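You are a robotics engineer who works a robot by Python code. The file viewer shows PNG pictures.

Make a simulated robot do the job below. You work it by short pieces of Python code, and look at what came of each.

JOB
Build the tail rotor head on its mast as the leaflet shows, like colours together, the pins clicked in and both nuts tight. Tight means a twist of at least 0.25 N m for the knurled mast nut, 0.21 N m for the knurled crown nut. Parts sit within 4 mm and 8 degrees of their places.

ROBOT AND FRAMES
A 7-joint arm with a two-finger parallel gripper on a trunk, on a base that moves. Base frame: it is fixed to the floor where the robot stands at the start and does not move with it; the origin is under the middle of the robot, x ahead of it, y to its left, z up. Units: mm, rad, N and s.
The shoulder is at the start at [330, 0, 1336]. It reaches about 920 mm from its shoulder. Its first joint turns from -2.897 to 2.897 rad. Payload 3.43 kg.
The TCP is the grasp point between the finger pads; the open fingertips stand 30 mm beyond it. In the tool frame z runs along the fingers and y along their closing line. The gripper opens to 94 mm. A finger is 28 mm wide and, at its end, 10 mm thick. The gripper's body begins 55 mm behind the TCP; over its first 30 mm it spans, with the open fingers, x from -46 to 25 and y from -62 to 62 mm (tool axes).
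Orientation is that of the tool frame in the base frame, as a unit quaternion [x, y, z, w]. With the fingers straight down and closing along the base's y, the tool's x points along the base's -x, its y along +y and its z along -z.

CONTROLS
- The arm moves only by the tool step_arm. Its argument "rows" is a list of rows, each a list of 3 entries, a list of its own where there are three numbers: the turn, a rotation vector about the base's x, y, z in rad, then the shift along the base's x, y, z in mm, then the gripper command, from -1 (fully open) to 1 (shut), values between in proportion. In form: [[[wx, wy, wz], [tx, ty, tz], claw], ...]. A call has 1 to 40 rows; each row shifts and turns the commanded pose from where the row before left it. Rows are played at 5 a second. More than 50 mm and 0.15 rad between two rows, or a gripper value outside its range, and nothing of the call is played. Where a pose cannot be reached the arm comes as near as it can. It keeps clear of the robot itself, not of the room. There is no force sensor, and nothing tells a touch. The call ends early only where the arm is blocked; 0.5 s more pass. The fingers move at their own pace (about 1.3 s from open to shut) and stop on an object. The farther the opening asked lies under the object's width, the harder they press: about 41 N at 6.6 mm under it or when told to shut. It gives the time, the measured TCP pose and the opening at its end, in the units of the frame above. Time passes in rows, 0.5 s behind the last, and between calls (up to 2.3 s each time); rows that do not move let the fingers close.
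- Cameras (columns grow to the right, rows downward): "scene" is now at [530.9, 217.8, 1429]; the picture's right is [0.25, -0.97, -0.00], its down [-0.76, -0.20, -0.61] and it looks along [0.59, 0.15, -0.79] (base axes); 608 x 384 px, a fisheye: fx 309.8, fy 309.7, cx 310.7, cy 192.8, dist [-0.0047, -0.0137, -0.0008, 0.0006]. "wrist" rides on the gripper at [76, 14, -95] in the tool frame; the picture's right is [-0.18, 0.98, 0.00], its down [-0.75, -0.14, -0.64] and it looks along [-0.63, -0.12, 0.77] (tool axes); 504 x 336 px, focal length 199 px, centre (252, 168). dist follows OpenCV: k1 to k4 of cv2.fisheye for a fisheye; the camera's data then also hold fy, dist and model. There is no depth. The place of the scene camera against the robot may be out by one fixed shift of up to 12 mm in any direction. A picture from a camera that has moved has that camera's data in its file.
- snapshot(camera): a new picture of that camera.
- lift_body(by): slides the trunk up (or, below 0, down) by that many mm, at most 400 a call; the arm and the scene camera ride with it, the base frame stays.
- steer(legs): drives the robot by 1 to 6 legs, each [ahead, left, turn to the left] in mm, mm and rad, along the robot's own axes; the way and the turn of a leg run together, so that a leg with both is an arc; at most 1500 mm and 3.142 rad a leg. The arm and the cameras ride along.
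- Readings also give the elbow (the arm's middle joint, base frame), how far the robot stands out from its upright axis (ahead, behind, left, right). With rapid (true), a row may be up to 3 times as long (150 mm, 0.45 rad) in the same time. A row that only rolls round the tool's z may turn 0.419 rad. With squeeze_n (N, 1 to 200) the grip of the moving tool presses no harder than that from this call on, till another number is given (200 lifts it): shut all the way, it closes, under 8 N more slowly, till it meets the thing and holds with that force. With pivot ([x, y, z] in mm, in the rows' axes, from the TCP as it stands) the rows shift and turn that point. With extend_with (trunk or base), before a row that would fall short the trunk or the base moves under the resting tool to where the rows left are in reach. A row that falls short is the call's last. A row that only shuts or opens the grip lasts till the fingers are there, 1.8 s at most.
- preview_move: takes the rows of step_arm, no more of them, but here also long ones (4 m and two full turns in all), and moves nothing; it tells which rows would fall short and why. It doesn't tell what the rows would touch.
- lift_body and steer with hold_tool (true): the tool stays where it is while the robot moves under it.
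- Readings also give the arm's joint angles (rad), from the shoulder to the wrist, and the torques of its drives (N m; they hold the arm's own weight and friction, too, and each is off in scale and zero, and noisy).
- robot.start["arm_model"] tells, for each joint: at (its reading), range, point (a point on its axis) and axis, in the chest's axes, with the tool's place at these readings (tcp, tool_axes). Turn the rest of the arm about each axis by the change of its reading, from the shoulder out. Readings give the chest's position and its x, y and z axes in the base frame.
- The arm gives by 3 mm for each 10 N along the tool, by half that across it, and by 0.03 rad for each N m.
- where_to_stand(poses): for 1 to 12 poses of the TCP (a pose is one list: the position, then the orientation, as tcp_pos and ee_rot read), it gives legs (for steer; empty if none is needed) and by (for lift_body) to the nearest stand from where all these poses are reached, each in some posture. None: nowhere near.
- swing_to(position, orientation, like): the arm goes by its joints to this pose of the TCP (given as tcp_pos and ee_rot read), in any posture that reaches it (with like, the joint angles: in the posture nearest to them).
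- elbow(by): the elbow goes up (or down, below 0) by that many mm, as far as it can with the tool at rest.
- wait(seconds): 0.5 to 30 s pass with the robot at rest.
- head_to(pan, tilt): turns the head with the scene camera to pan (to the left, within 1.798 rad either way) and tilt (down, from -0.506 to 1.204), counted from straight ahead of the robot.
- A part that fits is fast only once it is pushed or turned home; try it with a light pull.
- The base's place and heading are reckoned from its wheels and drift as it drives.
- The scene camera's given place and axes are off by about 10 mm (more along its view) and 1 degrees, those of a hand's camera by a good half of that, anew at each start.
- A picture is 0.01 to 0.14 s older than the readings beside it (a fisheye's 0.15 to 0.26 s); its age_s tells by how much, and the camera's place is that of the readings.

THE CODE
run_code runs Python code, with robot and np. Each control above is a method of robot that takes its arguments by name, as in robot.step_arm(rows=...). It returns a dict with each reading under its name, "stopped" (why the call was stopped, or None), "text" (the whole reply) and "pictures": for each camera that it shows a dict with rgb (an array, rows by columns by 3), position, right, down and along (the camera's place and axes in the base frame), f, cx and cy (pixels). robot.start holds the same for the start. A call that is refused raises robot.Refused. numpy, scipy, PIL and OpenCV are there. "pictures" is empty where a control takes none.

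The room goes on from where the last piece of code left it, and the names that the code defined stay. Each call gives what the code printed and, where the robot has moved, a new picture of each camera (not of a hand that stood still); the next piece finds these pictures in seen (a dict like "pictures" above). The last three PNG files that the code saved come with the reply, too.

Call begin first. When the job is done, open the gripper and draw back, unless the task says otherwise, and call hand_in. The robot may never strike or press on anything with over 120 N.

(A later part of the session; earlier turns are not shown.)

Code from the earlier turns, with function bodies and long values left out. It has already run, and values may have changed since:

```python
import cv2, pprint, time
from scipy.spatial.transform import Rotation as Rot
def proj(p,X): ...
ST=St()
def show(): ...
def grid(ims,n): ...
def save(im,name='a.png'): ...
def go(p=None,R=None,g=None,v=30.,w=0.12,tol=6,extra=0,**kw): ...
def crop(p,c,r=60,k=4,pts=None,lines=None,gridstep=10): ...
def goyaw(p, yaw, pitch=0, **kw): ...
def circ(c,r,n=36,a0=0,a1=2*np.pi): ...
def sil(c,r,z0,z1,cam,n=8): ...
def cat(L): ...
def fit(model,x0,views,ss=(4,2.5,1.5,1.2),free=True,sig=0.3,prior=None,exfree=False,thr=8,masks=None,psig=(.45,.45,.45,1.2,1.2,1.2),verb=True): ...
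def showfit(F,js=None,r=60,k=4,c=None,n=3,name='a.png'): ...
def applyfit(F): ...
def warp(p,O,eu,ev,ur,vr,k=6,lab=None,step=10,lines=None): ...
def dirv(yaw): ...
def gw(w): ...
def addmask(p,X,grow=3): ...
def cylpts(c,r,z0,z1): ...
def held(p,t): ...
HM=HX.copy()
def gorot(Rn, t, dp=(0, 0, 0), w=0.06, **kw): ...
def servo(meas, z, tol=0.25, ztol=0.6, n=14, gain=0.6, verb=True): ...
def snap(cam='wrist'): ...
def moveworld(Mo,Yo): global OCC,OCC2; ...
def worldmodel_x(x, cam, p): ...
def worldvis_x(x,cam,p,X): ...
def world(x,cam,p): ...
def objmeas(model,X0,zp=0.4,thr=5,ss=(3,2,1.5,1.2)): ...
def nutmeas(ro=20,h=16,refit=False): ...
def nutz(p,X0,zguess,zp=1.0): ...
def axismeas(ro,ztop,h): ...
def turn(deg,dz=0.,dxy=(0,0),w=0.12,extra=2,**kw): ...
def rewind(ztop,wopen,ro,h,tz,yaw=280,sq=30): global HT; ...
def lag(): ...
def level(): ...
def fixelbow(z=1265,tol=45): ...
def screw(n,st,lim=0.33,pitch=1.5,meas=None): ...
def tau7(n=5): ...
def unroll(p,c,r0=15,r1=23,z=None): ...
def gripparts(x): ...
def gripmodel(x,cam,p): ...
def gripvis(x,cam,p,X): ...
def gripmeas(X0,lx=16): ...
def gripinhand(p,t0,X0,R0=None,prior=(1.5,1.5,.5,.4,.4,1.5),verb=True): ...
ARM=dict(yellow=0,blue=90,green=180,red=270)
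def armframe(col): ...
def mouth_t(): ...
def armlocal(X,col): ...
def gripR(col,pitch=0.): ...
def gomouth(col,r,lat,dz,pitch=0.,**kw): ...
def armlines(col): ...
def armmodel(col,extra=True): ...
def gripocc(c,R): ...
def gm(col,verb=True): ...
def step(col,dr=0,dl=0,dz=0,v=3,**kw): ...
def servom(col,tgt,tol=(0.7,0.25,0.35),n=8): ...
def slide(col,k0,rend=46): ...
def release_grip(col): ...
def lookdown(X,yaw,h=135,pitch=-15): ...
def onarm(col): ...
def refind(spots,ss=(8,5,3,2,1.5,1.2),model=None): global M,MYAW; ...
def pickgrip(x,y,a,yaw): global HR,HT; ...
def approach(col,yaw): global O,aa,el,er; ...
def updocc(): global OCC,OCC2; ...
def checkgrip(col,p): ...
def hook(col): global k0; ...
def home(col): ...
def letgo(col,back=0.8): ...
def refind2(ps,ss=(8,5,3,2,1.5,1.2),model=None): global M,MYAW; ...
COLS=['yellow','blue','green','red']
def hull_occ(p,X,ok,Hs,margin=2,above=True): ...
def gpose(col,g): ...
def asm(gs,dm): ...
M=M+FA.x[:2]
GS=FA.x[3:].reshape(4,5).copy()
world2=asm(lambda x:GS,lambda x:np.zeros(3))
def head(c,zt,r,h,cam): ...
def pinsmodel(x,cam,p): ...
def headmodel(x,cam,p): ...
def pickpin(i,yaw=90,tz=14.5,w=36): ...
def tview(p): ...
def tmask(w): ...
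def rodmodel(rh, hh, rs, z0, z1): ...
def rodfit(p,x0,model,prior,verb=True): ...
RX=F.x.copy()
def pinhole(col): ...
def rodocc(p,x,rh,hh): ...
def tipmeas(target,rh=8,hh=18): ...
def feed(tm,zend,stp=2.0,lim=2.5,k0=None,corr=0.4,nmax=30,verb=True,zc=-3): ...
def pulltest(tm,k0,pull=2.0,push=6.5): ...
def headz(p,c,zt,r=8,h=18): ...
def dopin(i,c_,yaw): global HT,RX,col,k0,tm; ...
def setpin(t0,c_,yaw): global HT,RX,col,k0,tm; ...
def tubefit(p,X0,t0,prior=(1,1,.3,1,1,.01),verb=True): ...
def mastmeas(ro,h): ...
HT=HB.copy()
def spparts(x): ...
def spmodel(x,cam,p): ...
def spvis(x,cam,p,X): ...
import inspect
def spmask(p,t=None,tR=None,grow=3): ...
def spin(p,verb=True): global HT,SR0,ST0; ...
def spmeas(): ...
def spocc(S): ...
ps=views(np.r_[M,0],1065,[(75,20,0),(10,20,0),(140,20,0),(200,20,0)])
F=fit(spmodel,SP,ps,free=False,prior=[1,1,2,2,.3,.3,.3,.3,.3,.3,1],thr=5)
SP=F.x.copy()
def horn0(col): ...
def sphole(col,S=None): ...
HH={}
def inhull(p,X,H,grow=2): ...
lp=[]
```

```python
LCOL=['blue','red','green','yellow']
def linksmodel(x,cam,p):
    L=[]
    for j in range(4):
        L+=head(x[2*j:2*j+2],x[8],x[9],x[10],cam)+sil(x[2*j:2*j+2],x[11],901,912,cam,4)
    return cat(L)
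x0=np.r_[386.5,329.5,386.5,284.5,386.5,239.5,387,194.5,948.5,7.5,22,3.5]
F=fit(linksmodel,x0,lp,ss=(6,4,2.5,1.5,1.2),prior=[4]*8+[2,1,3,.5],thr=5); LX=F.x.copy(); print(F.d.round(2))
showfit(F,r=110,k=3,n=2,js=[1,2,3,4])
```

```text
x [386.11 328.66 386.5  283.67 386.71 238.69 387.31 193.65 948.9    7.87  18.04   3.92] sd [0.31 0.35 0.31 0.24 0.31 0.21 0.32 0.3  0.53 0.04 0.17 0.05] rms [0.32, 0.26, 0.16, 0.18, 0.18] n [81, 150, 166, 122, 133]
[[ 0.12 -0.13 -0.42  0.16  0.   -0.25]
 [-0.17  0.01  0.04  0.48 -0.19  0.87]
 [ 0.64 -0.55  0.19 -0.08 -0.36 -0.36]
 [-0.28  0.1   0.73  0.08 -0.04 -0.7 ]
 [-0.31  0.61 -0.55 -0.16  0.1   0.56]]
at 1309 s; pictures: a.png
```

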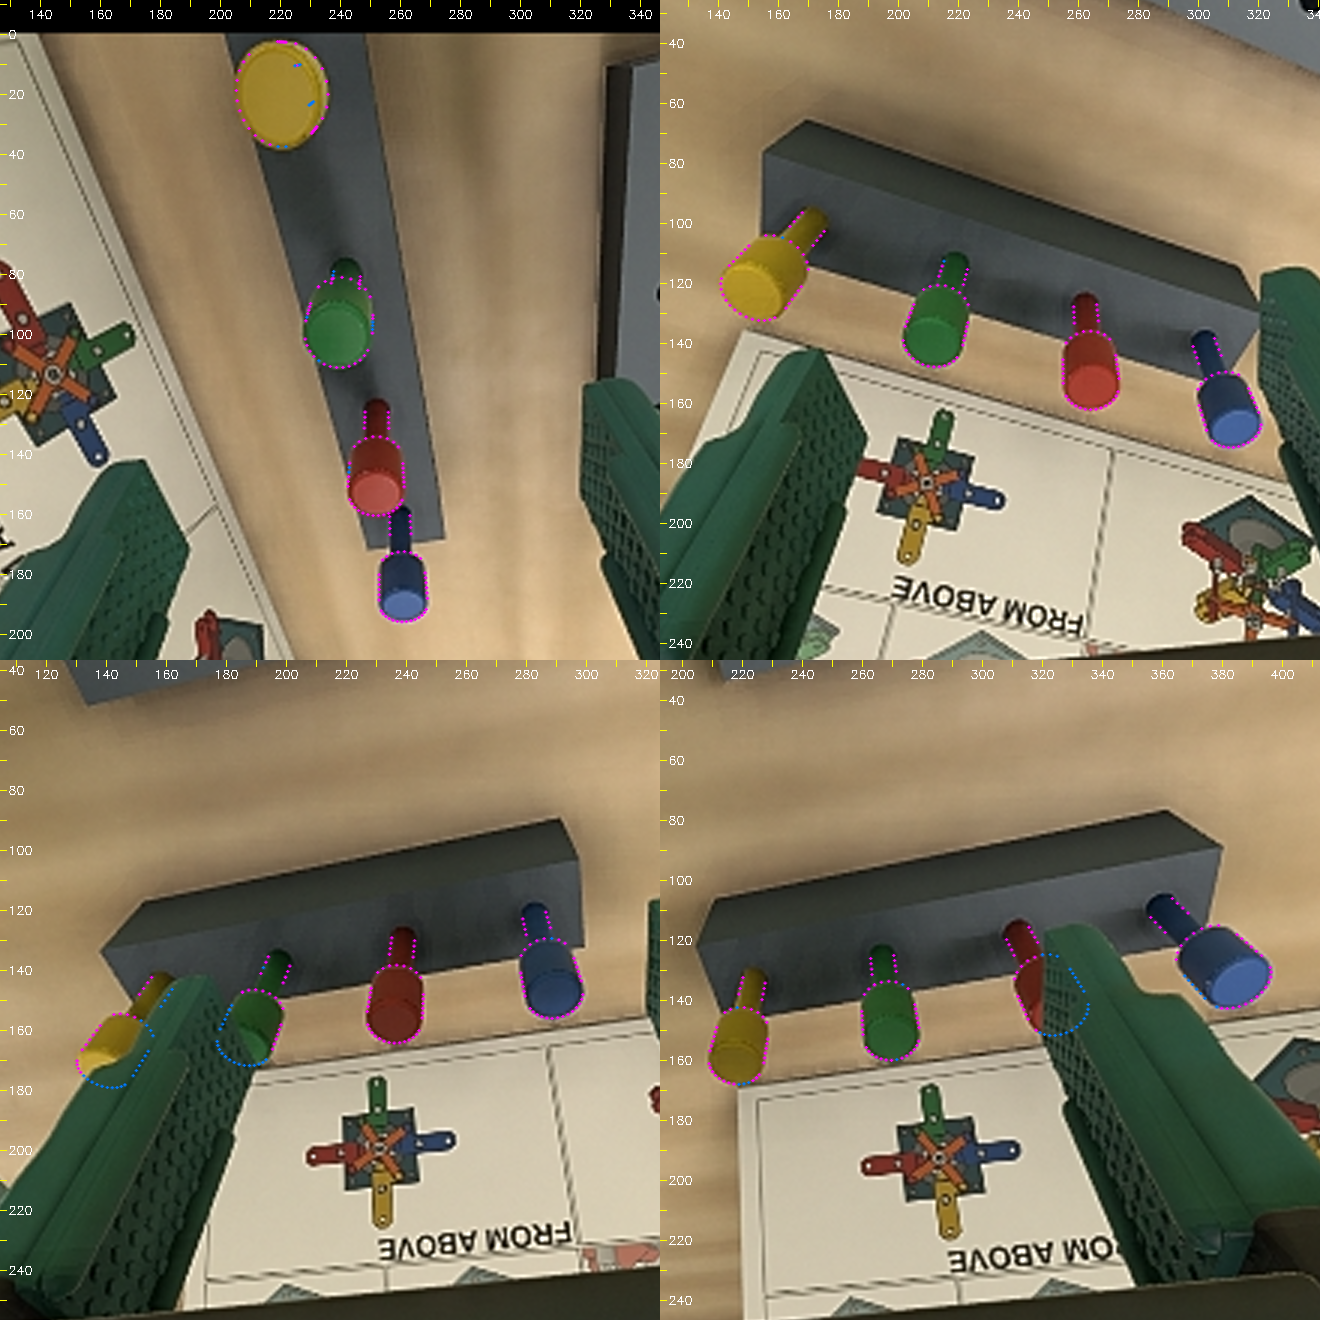

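```python
LLEFT=[0,1,2,3]
def picklink(i,yaw=90,tz=14.5,w=36):
    X=np.r_[LX[2*i:2*i+2],LX[8:11]]
    goyaw(np.r_[X[:2],max(ST.cp[2],1010)],yaw,g=gw(w)); fixelbow(); go(np.r_[X[:2],X[2]+44],v=14,extra=1)
    def f():
        p=snap(); ST.lp=p
        def m(x,cam,p):
            L=[]
            for j in LLEFT: L+=head(LX[2*j:2*j+2]+x[:2],LX[8]+x[2],LX[9],LX[10],cam)
            return cat(L)
        F=fit(m,[0,0,0],[p],free=False,prior=[3,3,.5],thr=5,ss=(3,2,1.5,1.2),verb=False); ST.lF=F
        c=X[:3]+F.x; ST.lt=p['R'].T@(c-p['P']); return (c-p['P'])[:2],p['P'][2]-c[2]
    servo(f,42,tol=0.6,ztol=2,n=3); d,z=servo(f,tz,tol=0.4,ztol=0.6,n=6); print(ST.lt,ST.lF.rms,ST.lF.n)
    if np.linalg.norm(d)>1.2: raise RuntimeError('off')
    t0=ST.lt.copy(); go(g=1.0,squeeze_n=40,extra=2); print('w',ST.w)
    go(ST.cp+[0,0,44],v=4,extra=1); go(ST.cp+[0,0,30],v=10,extra=2); LLEFT.remove(i); return t0
goyaw([375,300,1015],60)
t0=picklink(0); show()
p=snap(); q=tview(p)
save(np.hstack([crop(p,(255,115),70,6),cv2.resize(warp(q,[0,-0.5,0],[0,1,0],[0,0,-1],(-20,20),(-115,0),7,step=10),(292,840))]))
```

```text
servo 1 need [0.26 0.36] z 43.06 P-cmd [-0.3 -0.2 -0.4]
servo 6 need [ 0.07 -0.55] z 14.18 P-cmd [-1.4  0.9 -1.6]
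[ 0.473 -0.105 14.184] [0.21] [65]
w 14.5
p [ 387.5  329.1 1037.3] yaw 90.2 z-axis [-0.004 -0.005 -1.   ] w 14.5 q [ 0.73  1.27 -1.84  2.11  1.18 -1.51 -0.14] t 1323.5
at 1324 s; pictures: scene, wrist, a.png
```

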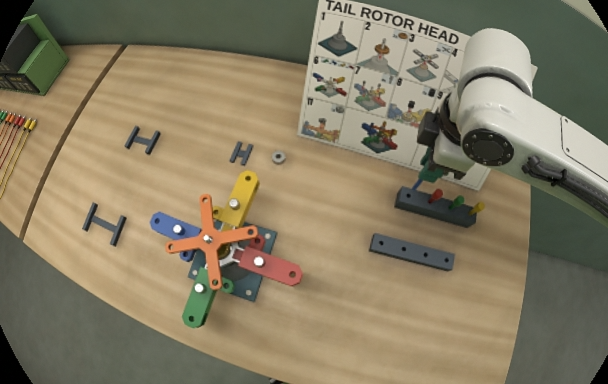

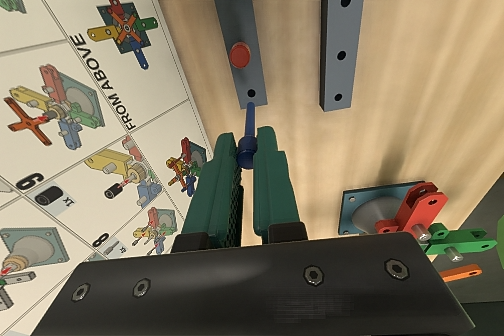

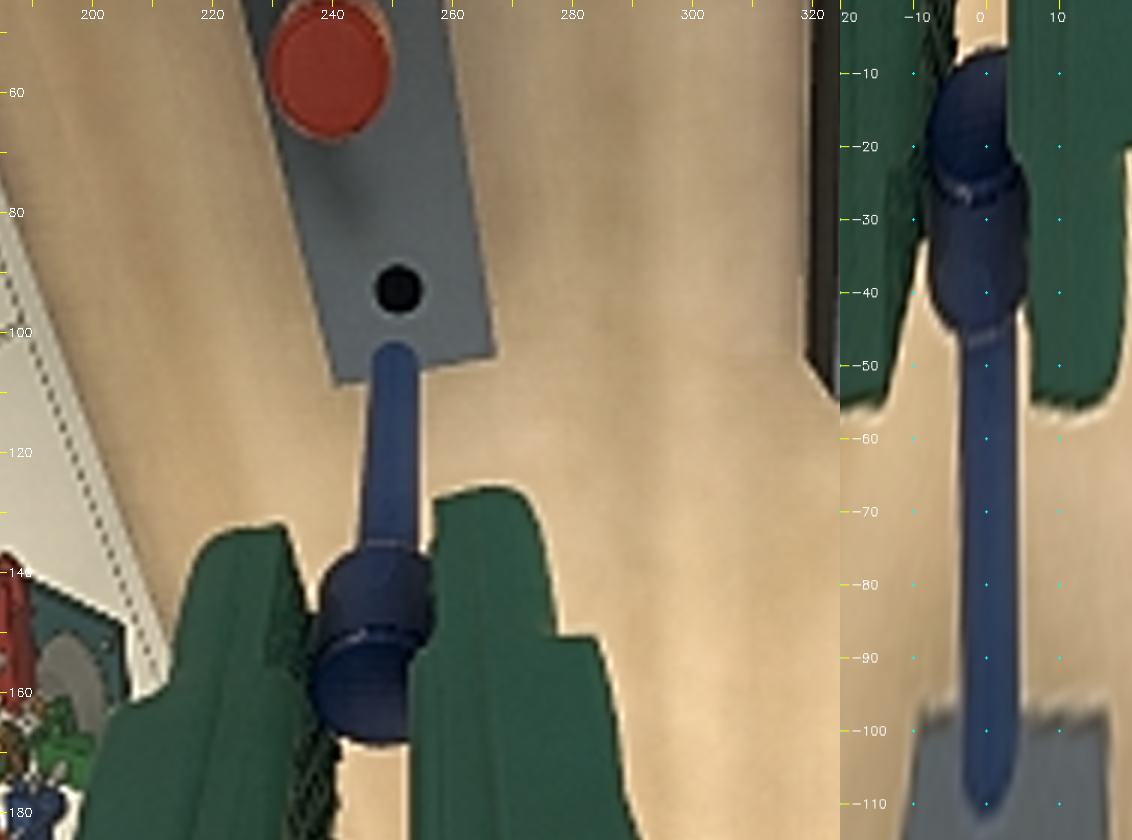

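```python
lmodel=rodmodel(7.87,18.04,3.92,34,82)
go(ST.cp+[-40,30,20],v=15,extra=2); p=snap()
for pr,x0 in [([1,1,.5,.05,1,5,.01],[t0[0],-0.5,t0[2],0,0,87,3.0]),([1,1,.5,.05,1,5,.01],[t0[0],-0.5,t0[2],0,0,87,3.9]),([1,1,.5,2,1,.01,.01],[t0[0],-0.5,t0[2],0,0,88,3.0])]:
    F=rodfit(p,x0,lmodel,pr)
showfit(F,r=50,k=9)
```

```text
x [ 0.3  -0.36 14.33 -0.    0.3  88.72  3.  ] sd [0.31 0.24 0.44 0.05 0.22 0.72 0.01] rms [0.1] n [37]
tip in tool [  0.296   0.111 103.049]
x [ 0.26 -0.37 14.34 -0.    0.3  86.33  3.9 ] sd [0.31 0.24 0.45 0.05 0.22 0.71 0.01] rms [0.09] n [37]
tip in tool [  0.253   0.09  100.662]
x [ 0.3  -0.33 14.33  0.17  0.31 88.    3.  ] sd [0.35 0.24 0.45 0.2  0.23 0.01 0.01] rms [0.09] n [37]
tip in tool [  0.56    0.158 102.324]
at 1325 s; pictures: scene, wrist, a.png
```

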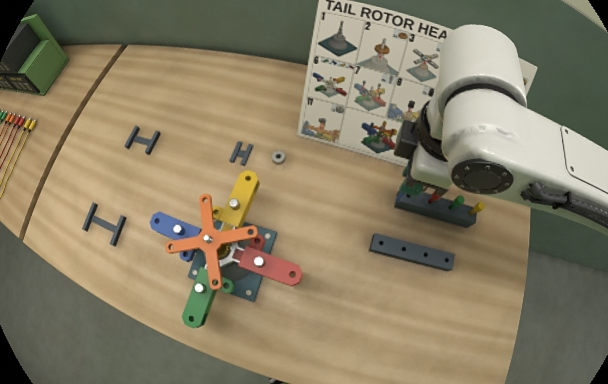

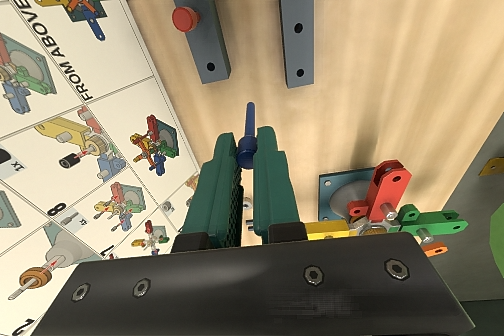

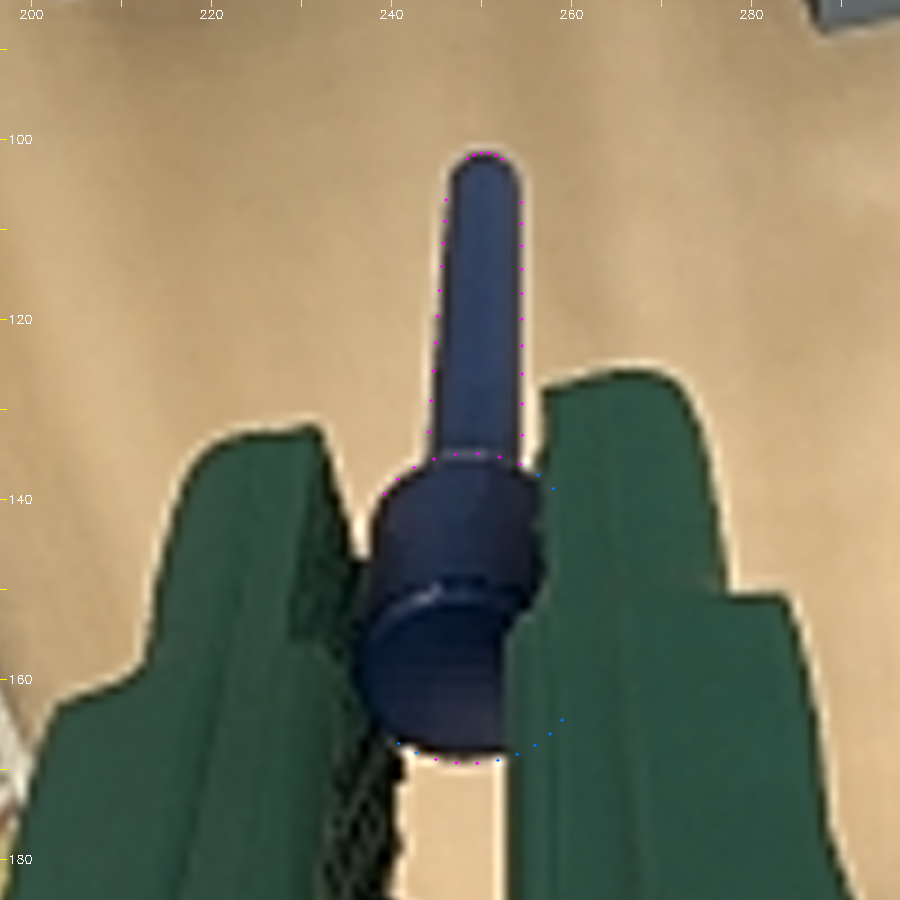

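```python
LINKED=[]
def linkocc():
    o=[]
    for c in LINKED: h=sphole(c); o+=[cylpts(h,8.2,1002,1020.5),cylpts(h,4.2,941,1002)]
    return o
def spx(x):
    S=SP.copy(); S[:2]+=x[:2]; S[3]+=x[2]; return S
def world3(x,cam,p):
    X1,T1=world2([],cam,p); X2,T2=spmodel(spx(x),cam,p); return np.vstack([X1,X2[16:]]),np.vstack([T1,T2[16:]])
NSP=len(spmodel(SP,np.array([0,0,1200.]),None)[0])-16
def world3vis(x,cam,p,X):
    ok1=world2.vis([],cam,p,X[:-NSP]); ok2=np.ones(NSP,bool)
    for H in [cylpts(M,5.5,1002,1019)]+[cylpts(sphole(c),8.2,1002,1020.5) for c in LINKED]+p.get('occ2',[]): ok2&=~inhull(p,X[-NSP:],H)
    return np.r_[ok1,ok2]
world3.vis=world3vis
def loc3(p,occ=(),ss=(3,2,1.5,1.2),prior=(.25,.25,.7),upd_=True):
    global SP
    p['occ']=[dict(X=o) for o in spocc(SP)+linkocc()+list(occ)]; p['occ2']=list(occ)
    F=fit(world3,[0,0,0],[p],ss=ss,prior=list(prior),psig=(1.5,1.5,.6,1.2,1.2,1.5),verb=False,thr=6); applyfit(F); F.dd=F.d[0].copy(); F.d[:]=0
    F.dx=F.x.copy()
    if upd_: SP=spx(F.x); F.x[:]=0
    return F
def linkfit(p,x0,verb=True):
    global RX,HT,LAX
    F=rodfit(p,x0,lmodel,[.7,.7,.4,1,1,.01,.01],verb=verb); RX=F.x.copy(); LAX=F.ax.copy(); HT=F.tip+1.0*F.ax; return F
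def linkmeas(col):
    def f():
        p=snap()
        for H in rodocc(p,RX,8,18): addmask(p,H,2)
        F=loc3(p); ST.lp=p; ST.lF=F; t=held(p,HT); ST.k=p['P']-ST.cp; a=p['R']@LAX; s=sphole(col); h=HH[col][:3]
        at=lambda z:(t+a*(z-t[2])/a[2])[:2]
        ST.ds=s[:2]-at(min(998,1e9) if t[2]<998 else t[2]); ST.dh=h[:2]-at(max(t[2],941.6)); ST.ax=a
        return (ST.ds if t[2]>985 else ST.dh),t[2]-1002
    return f
def upright():
    a=ST.lp['R']@LAX; rv=np.cross(a,[0,0,-1.]); print('tilt was',np.degrees(rv).round(2)); gorot(Rot.from_rotvec(rv).as_matrix()@ST.cR,HT)
F=linkfit(p,[0.26,-0.37,14.34,0,0.3,86.33,3.9])
col='blue'; s=sphole(col)
go(np.r_[ST.cp[:2],1140],v=20); goyaw(np.r_[s[:2],1140],235,extra=1); fixelbow(); go(np.r_[s[:2],1002+HT[2]+12],v=10,extra=2)
lm=linkmeas(col); d,z=lm(); print(d,z,ST.lF.rms,ST.lF.n,ST.lF.dx,ST.lF.dd,ST.ax); show()
linkfit(ST.lp,RX); showfit(ST.lF,r=120,k=4)
```

```text
x [ 0.26 -0.36 14.44 -0.04  0.3  86.33  3.9 ] sd [0.29 0.23 0.36 0.19 0.22 0.01 0.01] rms [0.1] n [37]
tip in tool [  0.201   0.084 100.771]
elbow 1357.5 -> 1278.9
[0.732 0.102] 11.505306859379516 [0.19] [337] [ 0.139  0.03  -0.054] [ 0.413  0.592 -0.179 -1.32   0.291 -0.923] [ 0.005 -0.002 -1.   ]
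p [ 150.8  676.1 1116. ] yaw -125.0 z-axis [ 0.002  0.003 -1.   ] w 14.5 q [-0.28  1.27 -1.58  2.03  1.29 -1.7  -1.81] t 1333.8
x [ 0.2   0.15 14.5  -0.13 -0.19 86.33  3.9 ] sd [0.3  0.26 0.36 0.22 0.26 0.01 0.01] rms [0.3] n [36]
tip in tool [  0.01   -0.125 100.832]
at 1334 s; pictures: scene, wrist, a.png
```

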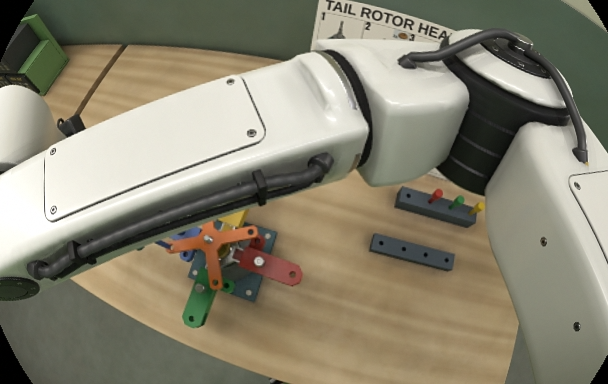

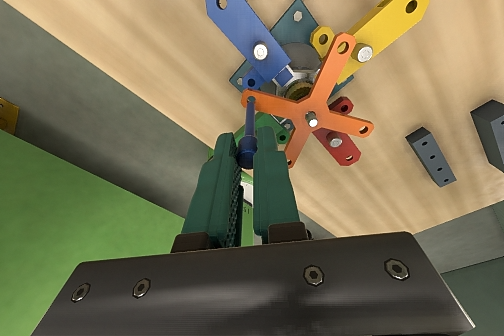

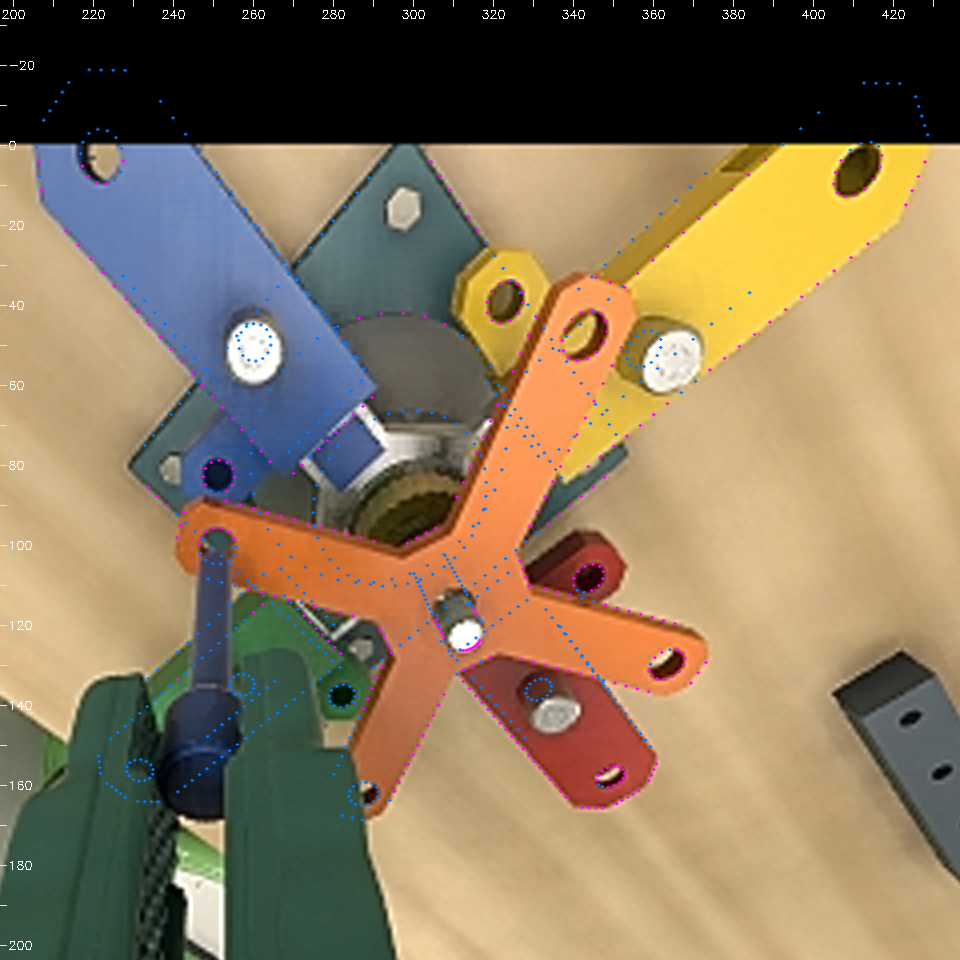

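```python
linkfit(p,[0.26,-0.37,14.34,0,0.3,86.33,3.9],verb=False)
lm(); upright()
servo(lm,3,tol=0.25,ztol=0.7,n=8); print(ST.ax,ST.ds,ST.dh)
ok,z,k0=feed(lm,-12,stp=1.5,lim=1.8); print(ok,z,ST.ds,ST.dh,SP[:4])
save(crop(ST.lp,(260,115),70,6))
```

```text
tilt was [0.14 0.3  0.  ]
servo 8 need [-0.06 -0.59] z 3.43 P-cmd [-1.7  0.3  0.3]
[-0.002 -0.006 -1.   ] [-0.057 -0.589] [-0.822 -0.838]
z 2.35 [-0.22  0.57] held back [ 0.2 -0.9  0.4] [21.37  2.61] [0.19]
z 0.71 [-0.18  0.34] held back [-0.1 -1.3  0.3] [21.98  1.84] [0.2]
z -1.07 [-0.33 -0.77] held back [-0.1 -0.4 -0. ] [21.23  2.31] [0.21]
z -2.70 [-0.64 -0.49] held back [ 0.2 -0.4 -0.1] [21.12  2.3 ] [0.22]
z -3.93 [-0.32  0.03] held back [-0.  -0.9  0.1] [21.31  1.96] [0.22]
z -5.38 [-0.65 -0.11] held back [ 0.4 -0.6  0.2] [21.42  1.9 ] [0.21]
z -7.09 [-0.12 -0.16] held back [-0.1 -0.7 -0. ] [21.13  2.75] [0.2]
z -8.95 [-0.23 -0.17] held back [-0.  -0.7 -0.4] [21.19  2.12] [0.22]
z -10.23 [-0.49 -0.42] held back [ 0.3 -0.4 -0.2] [21.45  2.23] [0.2]
z -11.57 [-0.36 -0.45] held back [ 0.2 -0.2 -0. ] [21.2   2.17] [0.21]
z -12.58 [-0.29 -0.6 ] held back [ 0.2 -0.1 -0.2] [21.52  2.63] [0.2]
True -12.583626107825467 [-0.289 -0.598] [-0.09  -0.208] [ 183.24   620.049 1001.999   30.099]
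at 1346 s; pictures: scene, wrist, a.png
```

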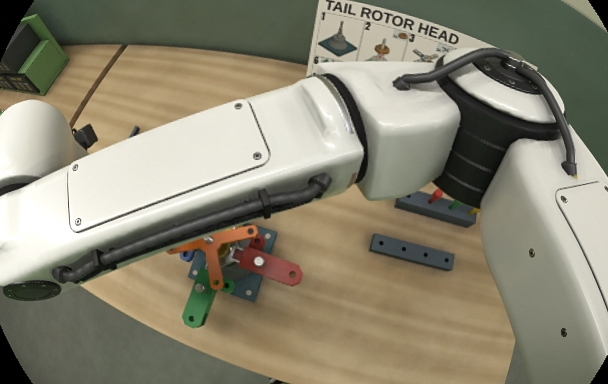

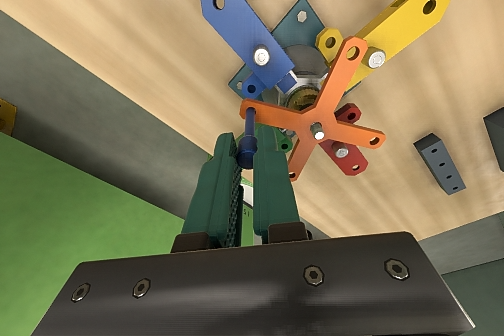

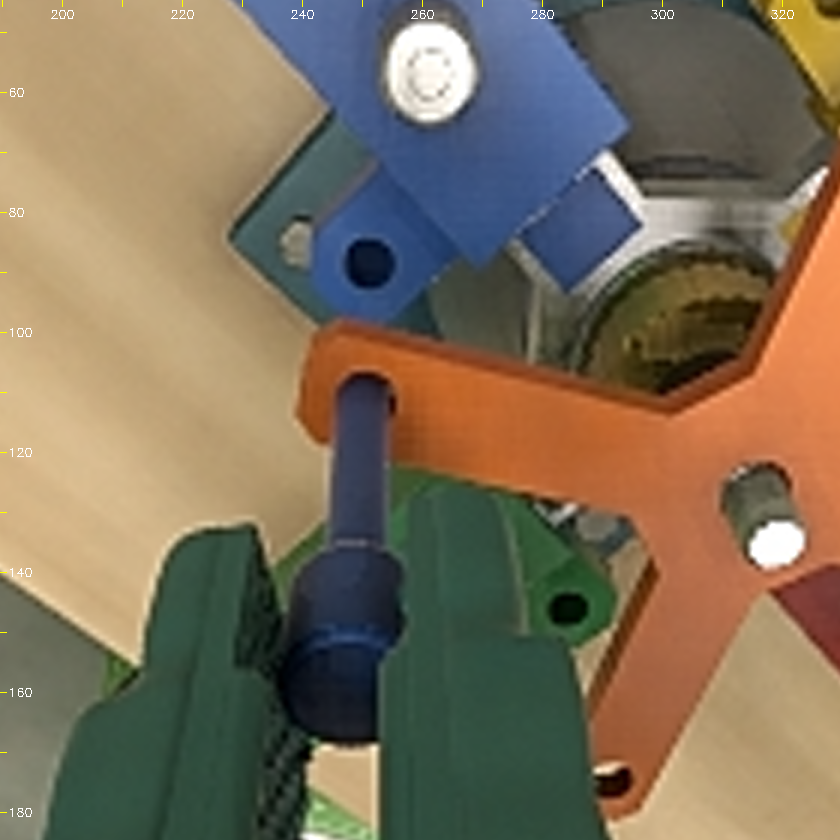

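```python
def linkmeas(col):
    def f():
        p=snap()
        for H in rodocc(p,RX,8,18): addmask(p,H,2)
        F=loc3(p); ST.lp=p; ST.lF=F; t=held(p,HT); ST.k=p['P']-ST.cp; a=p['R']@LAX; s=sphole(col); h=HH[col][:3]
        at=lambda z:(t+a*(z-t[2])/a[2])[:2]
        ST.ds=s[:2]-at(max(t[2],998)); ST.dh=h[:2]-at(941.6); ST.ax=a
        return (ST.ds if t[2]>997 else ST.dh),t[2]-1002
    return f
lm=linkmeas(col)
ok,z,k0=feed(lm,-55,stp=5,lim=2.2,k0=k0,zc=-100); print(ok,z,ST.ds,ST.dh,SP[:4])
if ok:
    servo(lm,-57.5,tol=0.3,ztol=0.7,n=5); print(ST.ds,ST.dh,SP[:4])
save(crop(ST.lp,(260,115),70,6))
```

```text
z -17.60 [-0.18  0.01] held back [ 0.4 -0.1 -0.2] [21.49  2.81] [0.21]
z -22.23 [-0.2  -0.21] held back [0.5 0.1 0.1] [21.63  2.53] [0.21]
z -26.67 [-0.23  0.13] held back [ 0.6 -0.2  0.7] [21.55  2.09] [0.24]
z -32.25 [0.12 0.07] held back [ 0.4 -0.2  0.1] [20.97  2.15] [0.2]
z -37.43 [-0.62 -0.2 ] held back [ 1.  -0.  -0.1] [21.97  2.67] [0.22]
z -42.59 [-0.14 -0.26] held back [ 0.8  0.1 -0.2] [21.06  2.91] [0.23]
z -48.39 [-0.23 -0.05] held back [ 1.  -0.1 -1. ] [21.23  2.64] [0.21]
z -53.32 [-0.04 -0.03] held back [ 0.9 -0.1 -1. ] [21.99  2.85] [0.2]
z -55.07 [-0.29 -0.01] held back [ 1.1 -0.1 -1. ] [21.34  2.94] [0.2]
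True -55.069140088779704 [-0.792 -0.739] [-0.292 -0.007] [ 183.29   620.097 1001.999   30.303]
servo 2 need [0.29 0.  ] z -57.8 P-cmd [-1.2  0.2 -1.4]
[-0.239 -0.657] [0.292 0.005] [ 183.256  620.206 1001.999   30.335]
at 1355 s; pictures: scene, wrist, a.png
```

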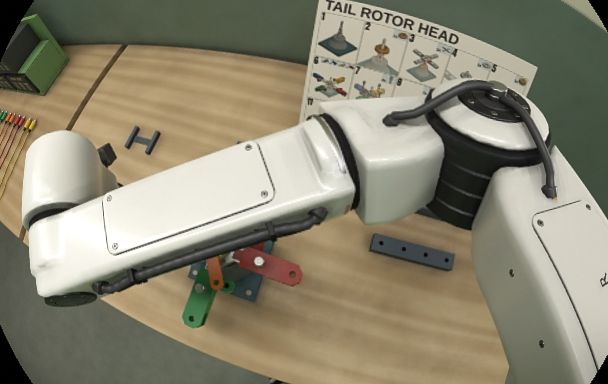

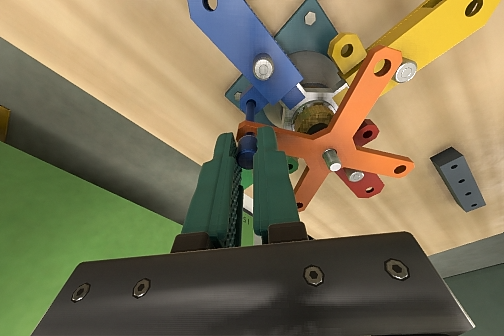

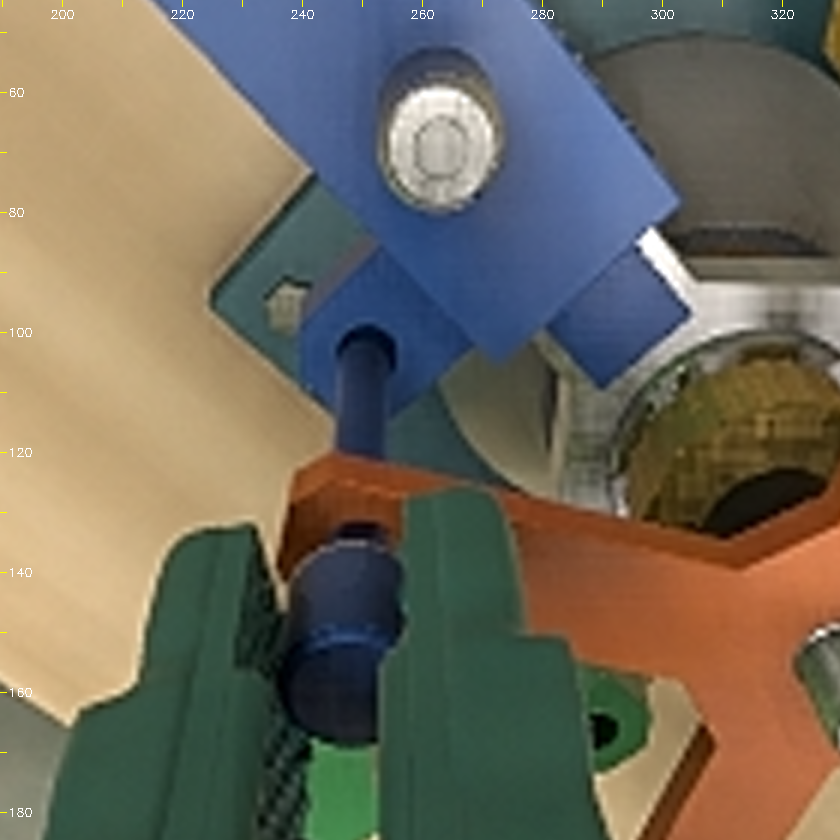

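```python
ok,z,k0=feed(lm,-73,stp=1.5,lim=2.5,zc=-61); print(ok,z,'expected',-(HT[2]-RX[2]-18.04),ST.ds,ST.dh,SP[:4])
save(crop(ST.lp,(260,115),70,6))
```

```text
z -58.83 [-0.08 -0.16] held back [0.2 0.1 0.5] [21.1   2.57] [0.21]
z -60.16 [-0.09  0.29] held back [ 0.1 -0.4  0.7] [21.48  2.3 ] [0.21]
z -61.19 [-0.34  0.09] held back [ 0.7 -0.2  1.1] [20.79  3.1 ] [0.2]
z -63.39 [-0.39  0.5 ] held back [ 0.7 -0.7  0.4] [20.78  3.19] [0.24]
z -64.68 [-0.48  0.77] held back [ 0.9 -1.   0.6] [20.49  2.55] [0.22]
z -66.02 [-0.07  0.29] held back [ 0.4 -0.7  0.8] [21.03  2.59] [0.26]
z -67.36 [-0.39  0.17] held back [ 0.9 -0.6  1. ] [21.25  3.02] [0.24]
z -68.75 [-0.56 -0.16] held back [ 1.1 -0.3  1.1] [21.35  3.14] [0.22]
z -69.86 [-0.4  -0.01] held back [ 0.8 -0.4  1.5] [20.26  3.4 ] [0.34]
z -69.91 [-0.48 -0.14] held back [ 1.1 -0.2  2.9] [19.66  2.25] [0.39]
False -69.91457609066106 expected -69.28882325514763 [-0.676 -0.52 ] [-0.476 -0.141] [ 183.066  620.206 1001.999   29.817]
at 1361 s; pictures: scene, wrist, a.png
```

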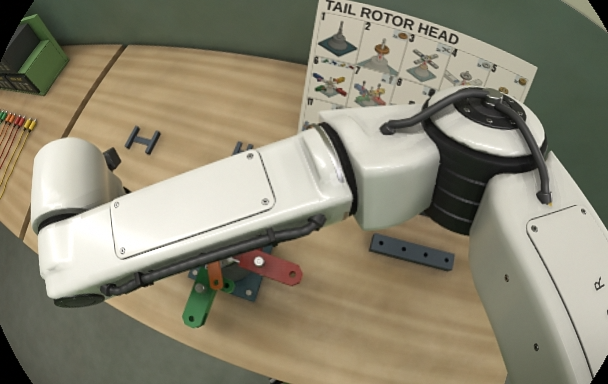

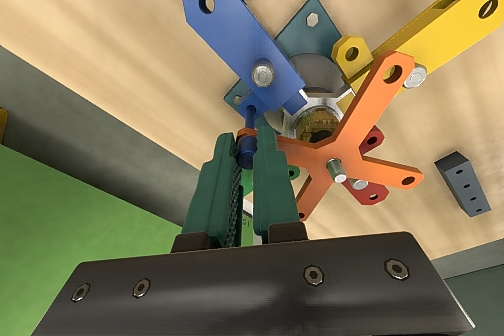

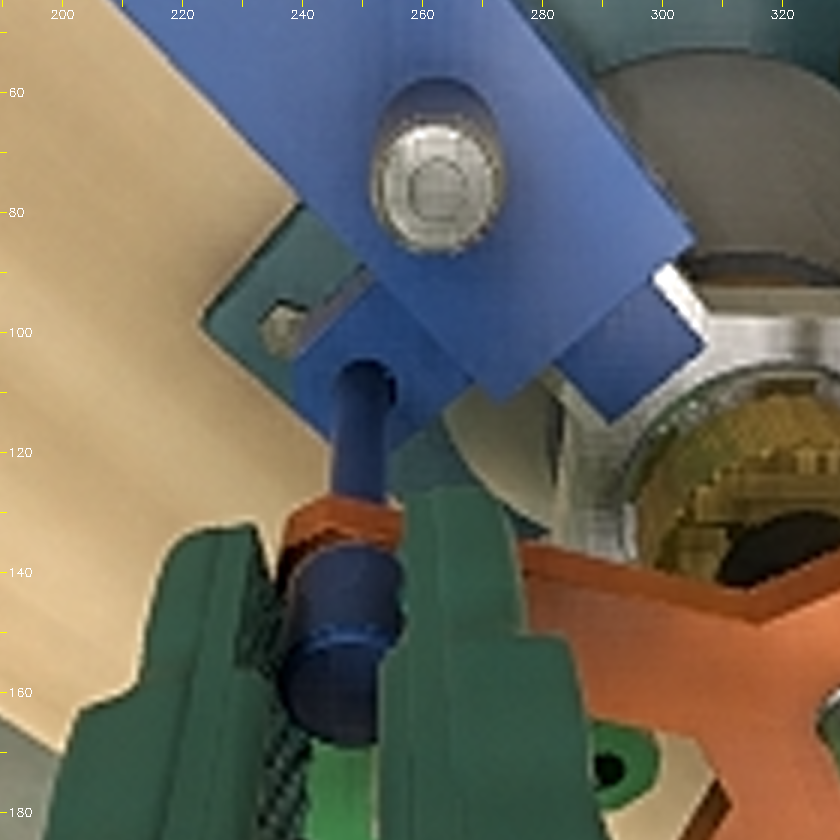

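```python
def st(tag):
    d,z=lm(); print(tag,round(z,2),d.round(2),(ST.k-k0).round(1),ST.tau[[1,3]],ST.lF.rms); return d,z
hb=ST.k[2]-k0[2]
go(ST.cp+[0,0,hb+1.5],v=2,extra=2,tol=20); st('pull')
go(ST.cp+[0,0,-3.0],v=2,extra=2,tol=20); st('down')
go(g=gw(34),extra=3,tol=9); p1=snap(); go(ST.cp+[0,0,35],v=7,extra=1); LINKED.append(col)
p=snap(); F=loc3(p); print(SP[:4],F.rms)
G=fit(headmodel,np.r_[sphole(col)[:2],1020,7.87,18.04],[p],free=False,prior=[.6,.6,2,.01,.01],thr=5); print(sphole(col))
save(np.hstack([crop(p1,(260,115),70,5),crop(p,(260,105),70,5)]))
```

```text
pull -68.25 [ 0.06 -0.  ] [ 0.7 -0.4  0.2] [21.56  2.47] [0.26]
down -69.98 [-0.36 -0.2 ] [ 0.8 -0.2  1.4] [19.65  2.68] [0.38]
[ 183.138  620.15  1001.999   30.024] [0.26]
x [ 150.62  676.07 1020.17    7.87   18.04] sd [0.3  0.27 0.72 0.01 0.01] rms [0.32] n [34]
[ 150.887  675.956 1001.999]
at 1366 s; pictures: scene, wrist, a.png
```

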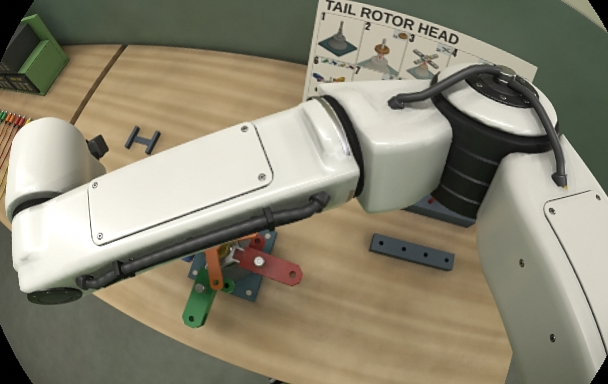

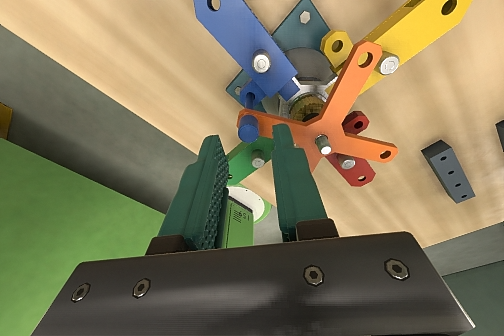

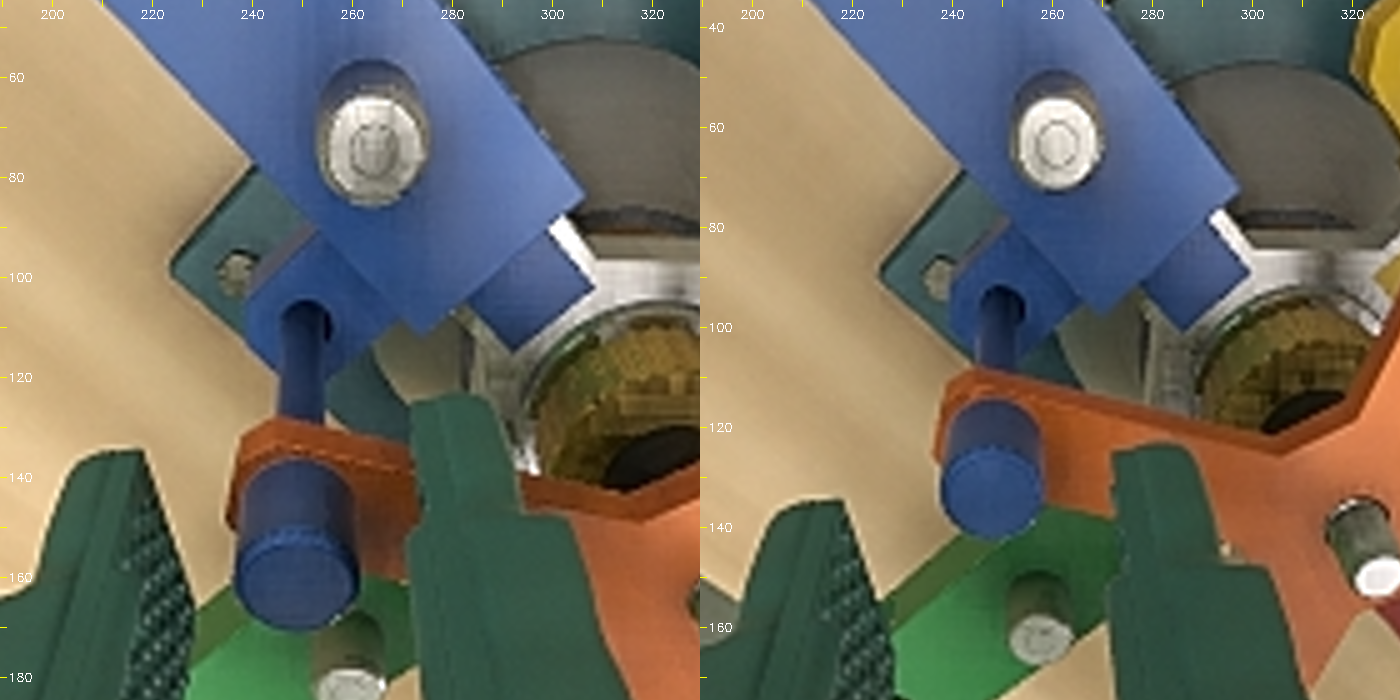

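```python
def fetchlink(i,yaw):
    global col,lm,pf
    col=LCOL[i]
    go(np.r_[ST.cp[:2],1100],v=20); goyaw([300,480,1090],min(max(ST.yaw-60,90),170)); goyaw(np.r_[LX[2*i:2*i+2]-[10,0],1040],90)
    t0=picklink(i); go(ST.cp+[-45,25,20],v=15,extra=2); pf=snap()
    F=linkfit(pf,[t0[0],-0.4,t0[2],0,0.2,86.33,3.9]); im=showfit(F,r=50,k=7,name=None)
    s=sphole(col); go(np.r_[ST.cp[:2],1145],v=20); goyaw(np.r_[s[:2],1145],yaw,extra=1); fixelbow(); go(np.r_[s[:2],1002+HT[2]+12],v=10,extra=2)
    lm=linkmeas(col); d,z=lm(); print(d,z,ST.lF.rms,ST.lF.n,ST.lF.dx,ST.lF.dd,ST.ax); show()
    save(np.hstack([im,showfit(ST.lF,r=175,k=2,name=None)]))
fetchlink(1,135)
```

```text
elbow 1219.0 -> 1270.7
servo 1 need [-0.35 -0.45] z 42.19 P-cmd [0.9 0.5 1.6]
servo 3 need [-0.23  0.2 ] z 14.8 P-cmd [1.1 0.6 1.4]
[-0.281  0.236 14.799] [0.38] [66]
w 14.7
x [-0.79 -0.64 14.71  0.15  0.55 86.33  3.9 ] sd [0.29 0.22 0.35 0.19 0.22 0.01 0.01] rms [0.15] n [37]
tip in tool [ -0.558   0.19  101.035]
elbow 1321.6 -> 1273.3
[0.961 1.561] 11.496880696836115 [0.19] [275] [-0.099  0.021  0.143] [ 0.706 -0.697  1.336 -0.111 -0.27  -0.294] [-0.004 -0.009 -1.   ]
p [ 214.   564.4 1114.4] yaw 135.0 z-axis [ 0.  0. -1.] w 14.6 q [ 0.08  1.25 -1.63  2.26  1.28 -1.73 -0.19] t 1393.1
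at 1393 s; pictures: scene, wrist, a.png
```

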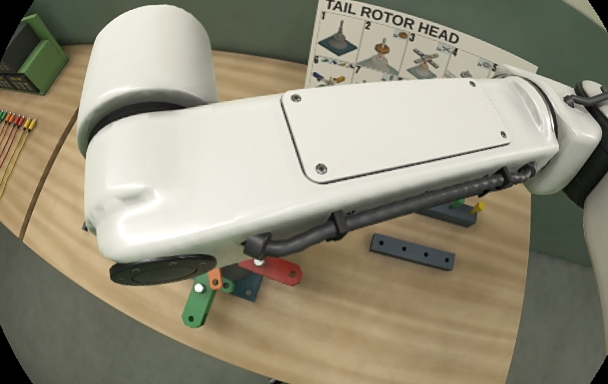

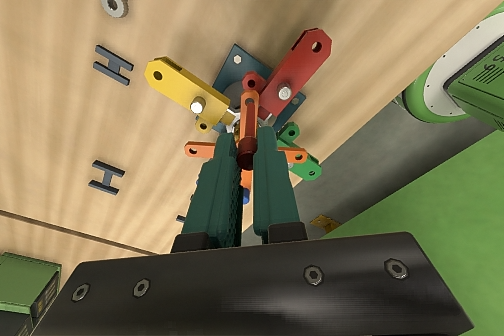

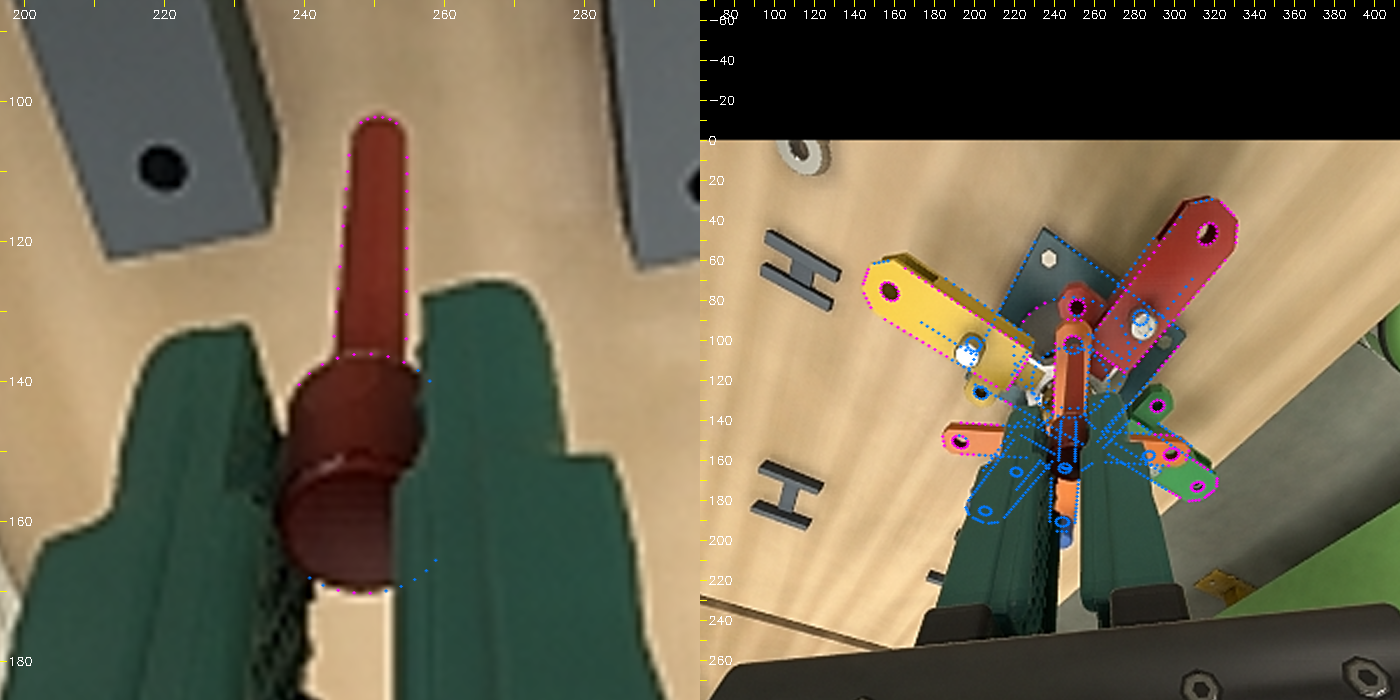

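```python
def putlink():
    global k0
    lm(); upright(); lm()
    servo(lm,3,tol=0.3,ztol=0.7,n=8); print(ST.ax,ST.ds,ST.dh)
    ok,z,k0=feed(lm,-11,stp=1.5,lim=1.8); print(ok,z,ST.ds,ST.dh,SP[:4])
    if not ok: return False
    ok,z,k0=feed(lm,-55,stp=5,lim=2.5,k0=k0,zc=-100,verb=False); print(ok,z,ST.ds,ST.dh,SP[:4])
    if not ok: return False
    servo(lm,-57.5,tol=0.3,ztol=0.7,n=5); print(ST.ds,ST.dh,SP[:4])
    ze=-(HT[2]-RX[2]-18.04)
    ok,z,k0=feed(lm,ze-0.3,stp=1.5,lim=2.3,zc=-61); print(ok,z,'expected',ze,ST.ds,ST.dh,SP[:4])
    save(crop(ST.lp,(260,115),70,6)); return z<ze+0.8
turn(50); lm()
r=putlink(); print(r)
```

```text
tilt was [0.31 0.01 0.  ]
servo 4 need [-0.02 -0.01] z 2.7 P-cmd [-0.6 -1.1 -1.4]
[ 0.    -0.006 -1.   ] [-0.017 -0.011] [-0.895 -0.931]
z 1.34 [-0.25 -0.1 ] held back [0.2 0.1 0.2] [20.03  1.59] [0.2]
z 0.26 [ 0.04 -0.02] held back [0.1 0.  0.6] [19.43  1.75] [0.18]
z -1.06 [-0.07 -0.07] held back [0.2 0.1 0.8] [20.29  2.01] [0.22]
z -2.55 [ 0.14 -0.04] held back [0.  0.1 0.8] [19.3   1.48] [0.21]
z -3.92 [-0.33 -0.21] held back [0.3 0.2 0.9] [19.65  1.08] [0.2]
z -6.02 [-0.86 -0.06] held back [ 0.1 -0.8  0.3] [19.44  0.85] [0.18]
z -7.24 [-1.05 -0.53] held back [ 0.5 -0.3  0.6] [19.71  1.9 ] [0.2]
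z -8.93 [-0.91 -0.53] held back [ 0.6 -0.3  0.4] [19.39  2.12] [0.2]
z -10.60 [-0.46 -0.43] held back [ 0.4 -0.3  0.2] [19.93  1.62] [0.2]
z -10.94 [-0.48 -0.44] held back [ 0.5 -0.3  0.7] [19.93  2.19] [0.2]
True -10.935406690230934 [0.17  0.329] [-0.476 -0.438] [ 183.133  620.119 1001.999   29.85 ]
True -54.99474784311974 [-0.502  0.204] [-0.409 -0.373] [ 182.848  620.242 1001.999   29.277]
servo 1 need [0.1  0.26] z -57.09 P-cmd [-0.3 -1.4 -1.6]
[-0.021  0.815] [0.095 0.26 ] [ 182.873  620.244 1001.999   29.267]
z -58.58 [-0.52  0.57] held back [ 0.5 -0.4  0. ] [19.29  2.85] [0.21]
z -60.28 [0.45 0.83] held back [-0.3 -0.9 -0.2] [19.54  2.5 ] [0.23]
z -61.91 [-0.5  -0.53] held back [ 0.5  0.2 -0.3] [19.17  2.96] [0.22]
z -63.97 [ 0.29 -0.11] held back [-0.2 -0.1 -0.9] [20.11  3.11] [0.23]
z -64.54 [ 0.04 -0.26] held back [-0.1  0.   0.1] [19.41  2.6 ] [0.21]
z -66.09 [0.6  0.01] held back [-0.7 -0.2  0. ] [19.11  2.73] [0.21]
z -68.10 [ 0.58 -0.19] held back [-0.7 -0.1 -0.5] [19.08  3.06] [0.21]
z -69.07 [ 0.23 -0.35] held back [-0.3  0.1  0. ] [18.53  2.33] [0.22]
z -69.75 [ 0.13 -0.46] held back [-0.3  0.2  0.1] [19.32  3.33] [0.22]
True -69.75073690883107 expected -69.28565058615536 [ 0.142 -0.284] [ 0.132 -0.457] [ 182.969  619.853 1001.999   29.251]
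True
at 1418 s; pictures: scene, wrist, a.png
```

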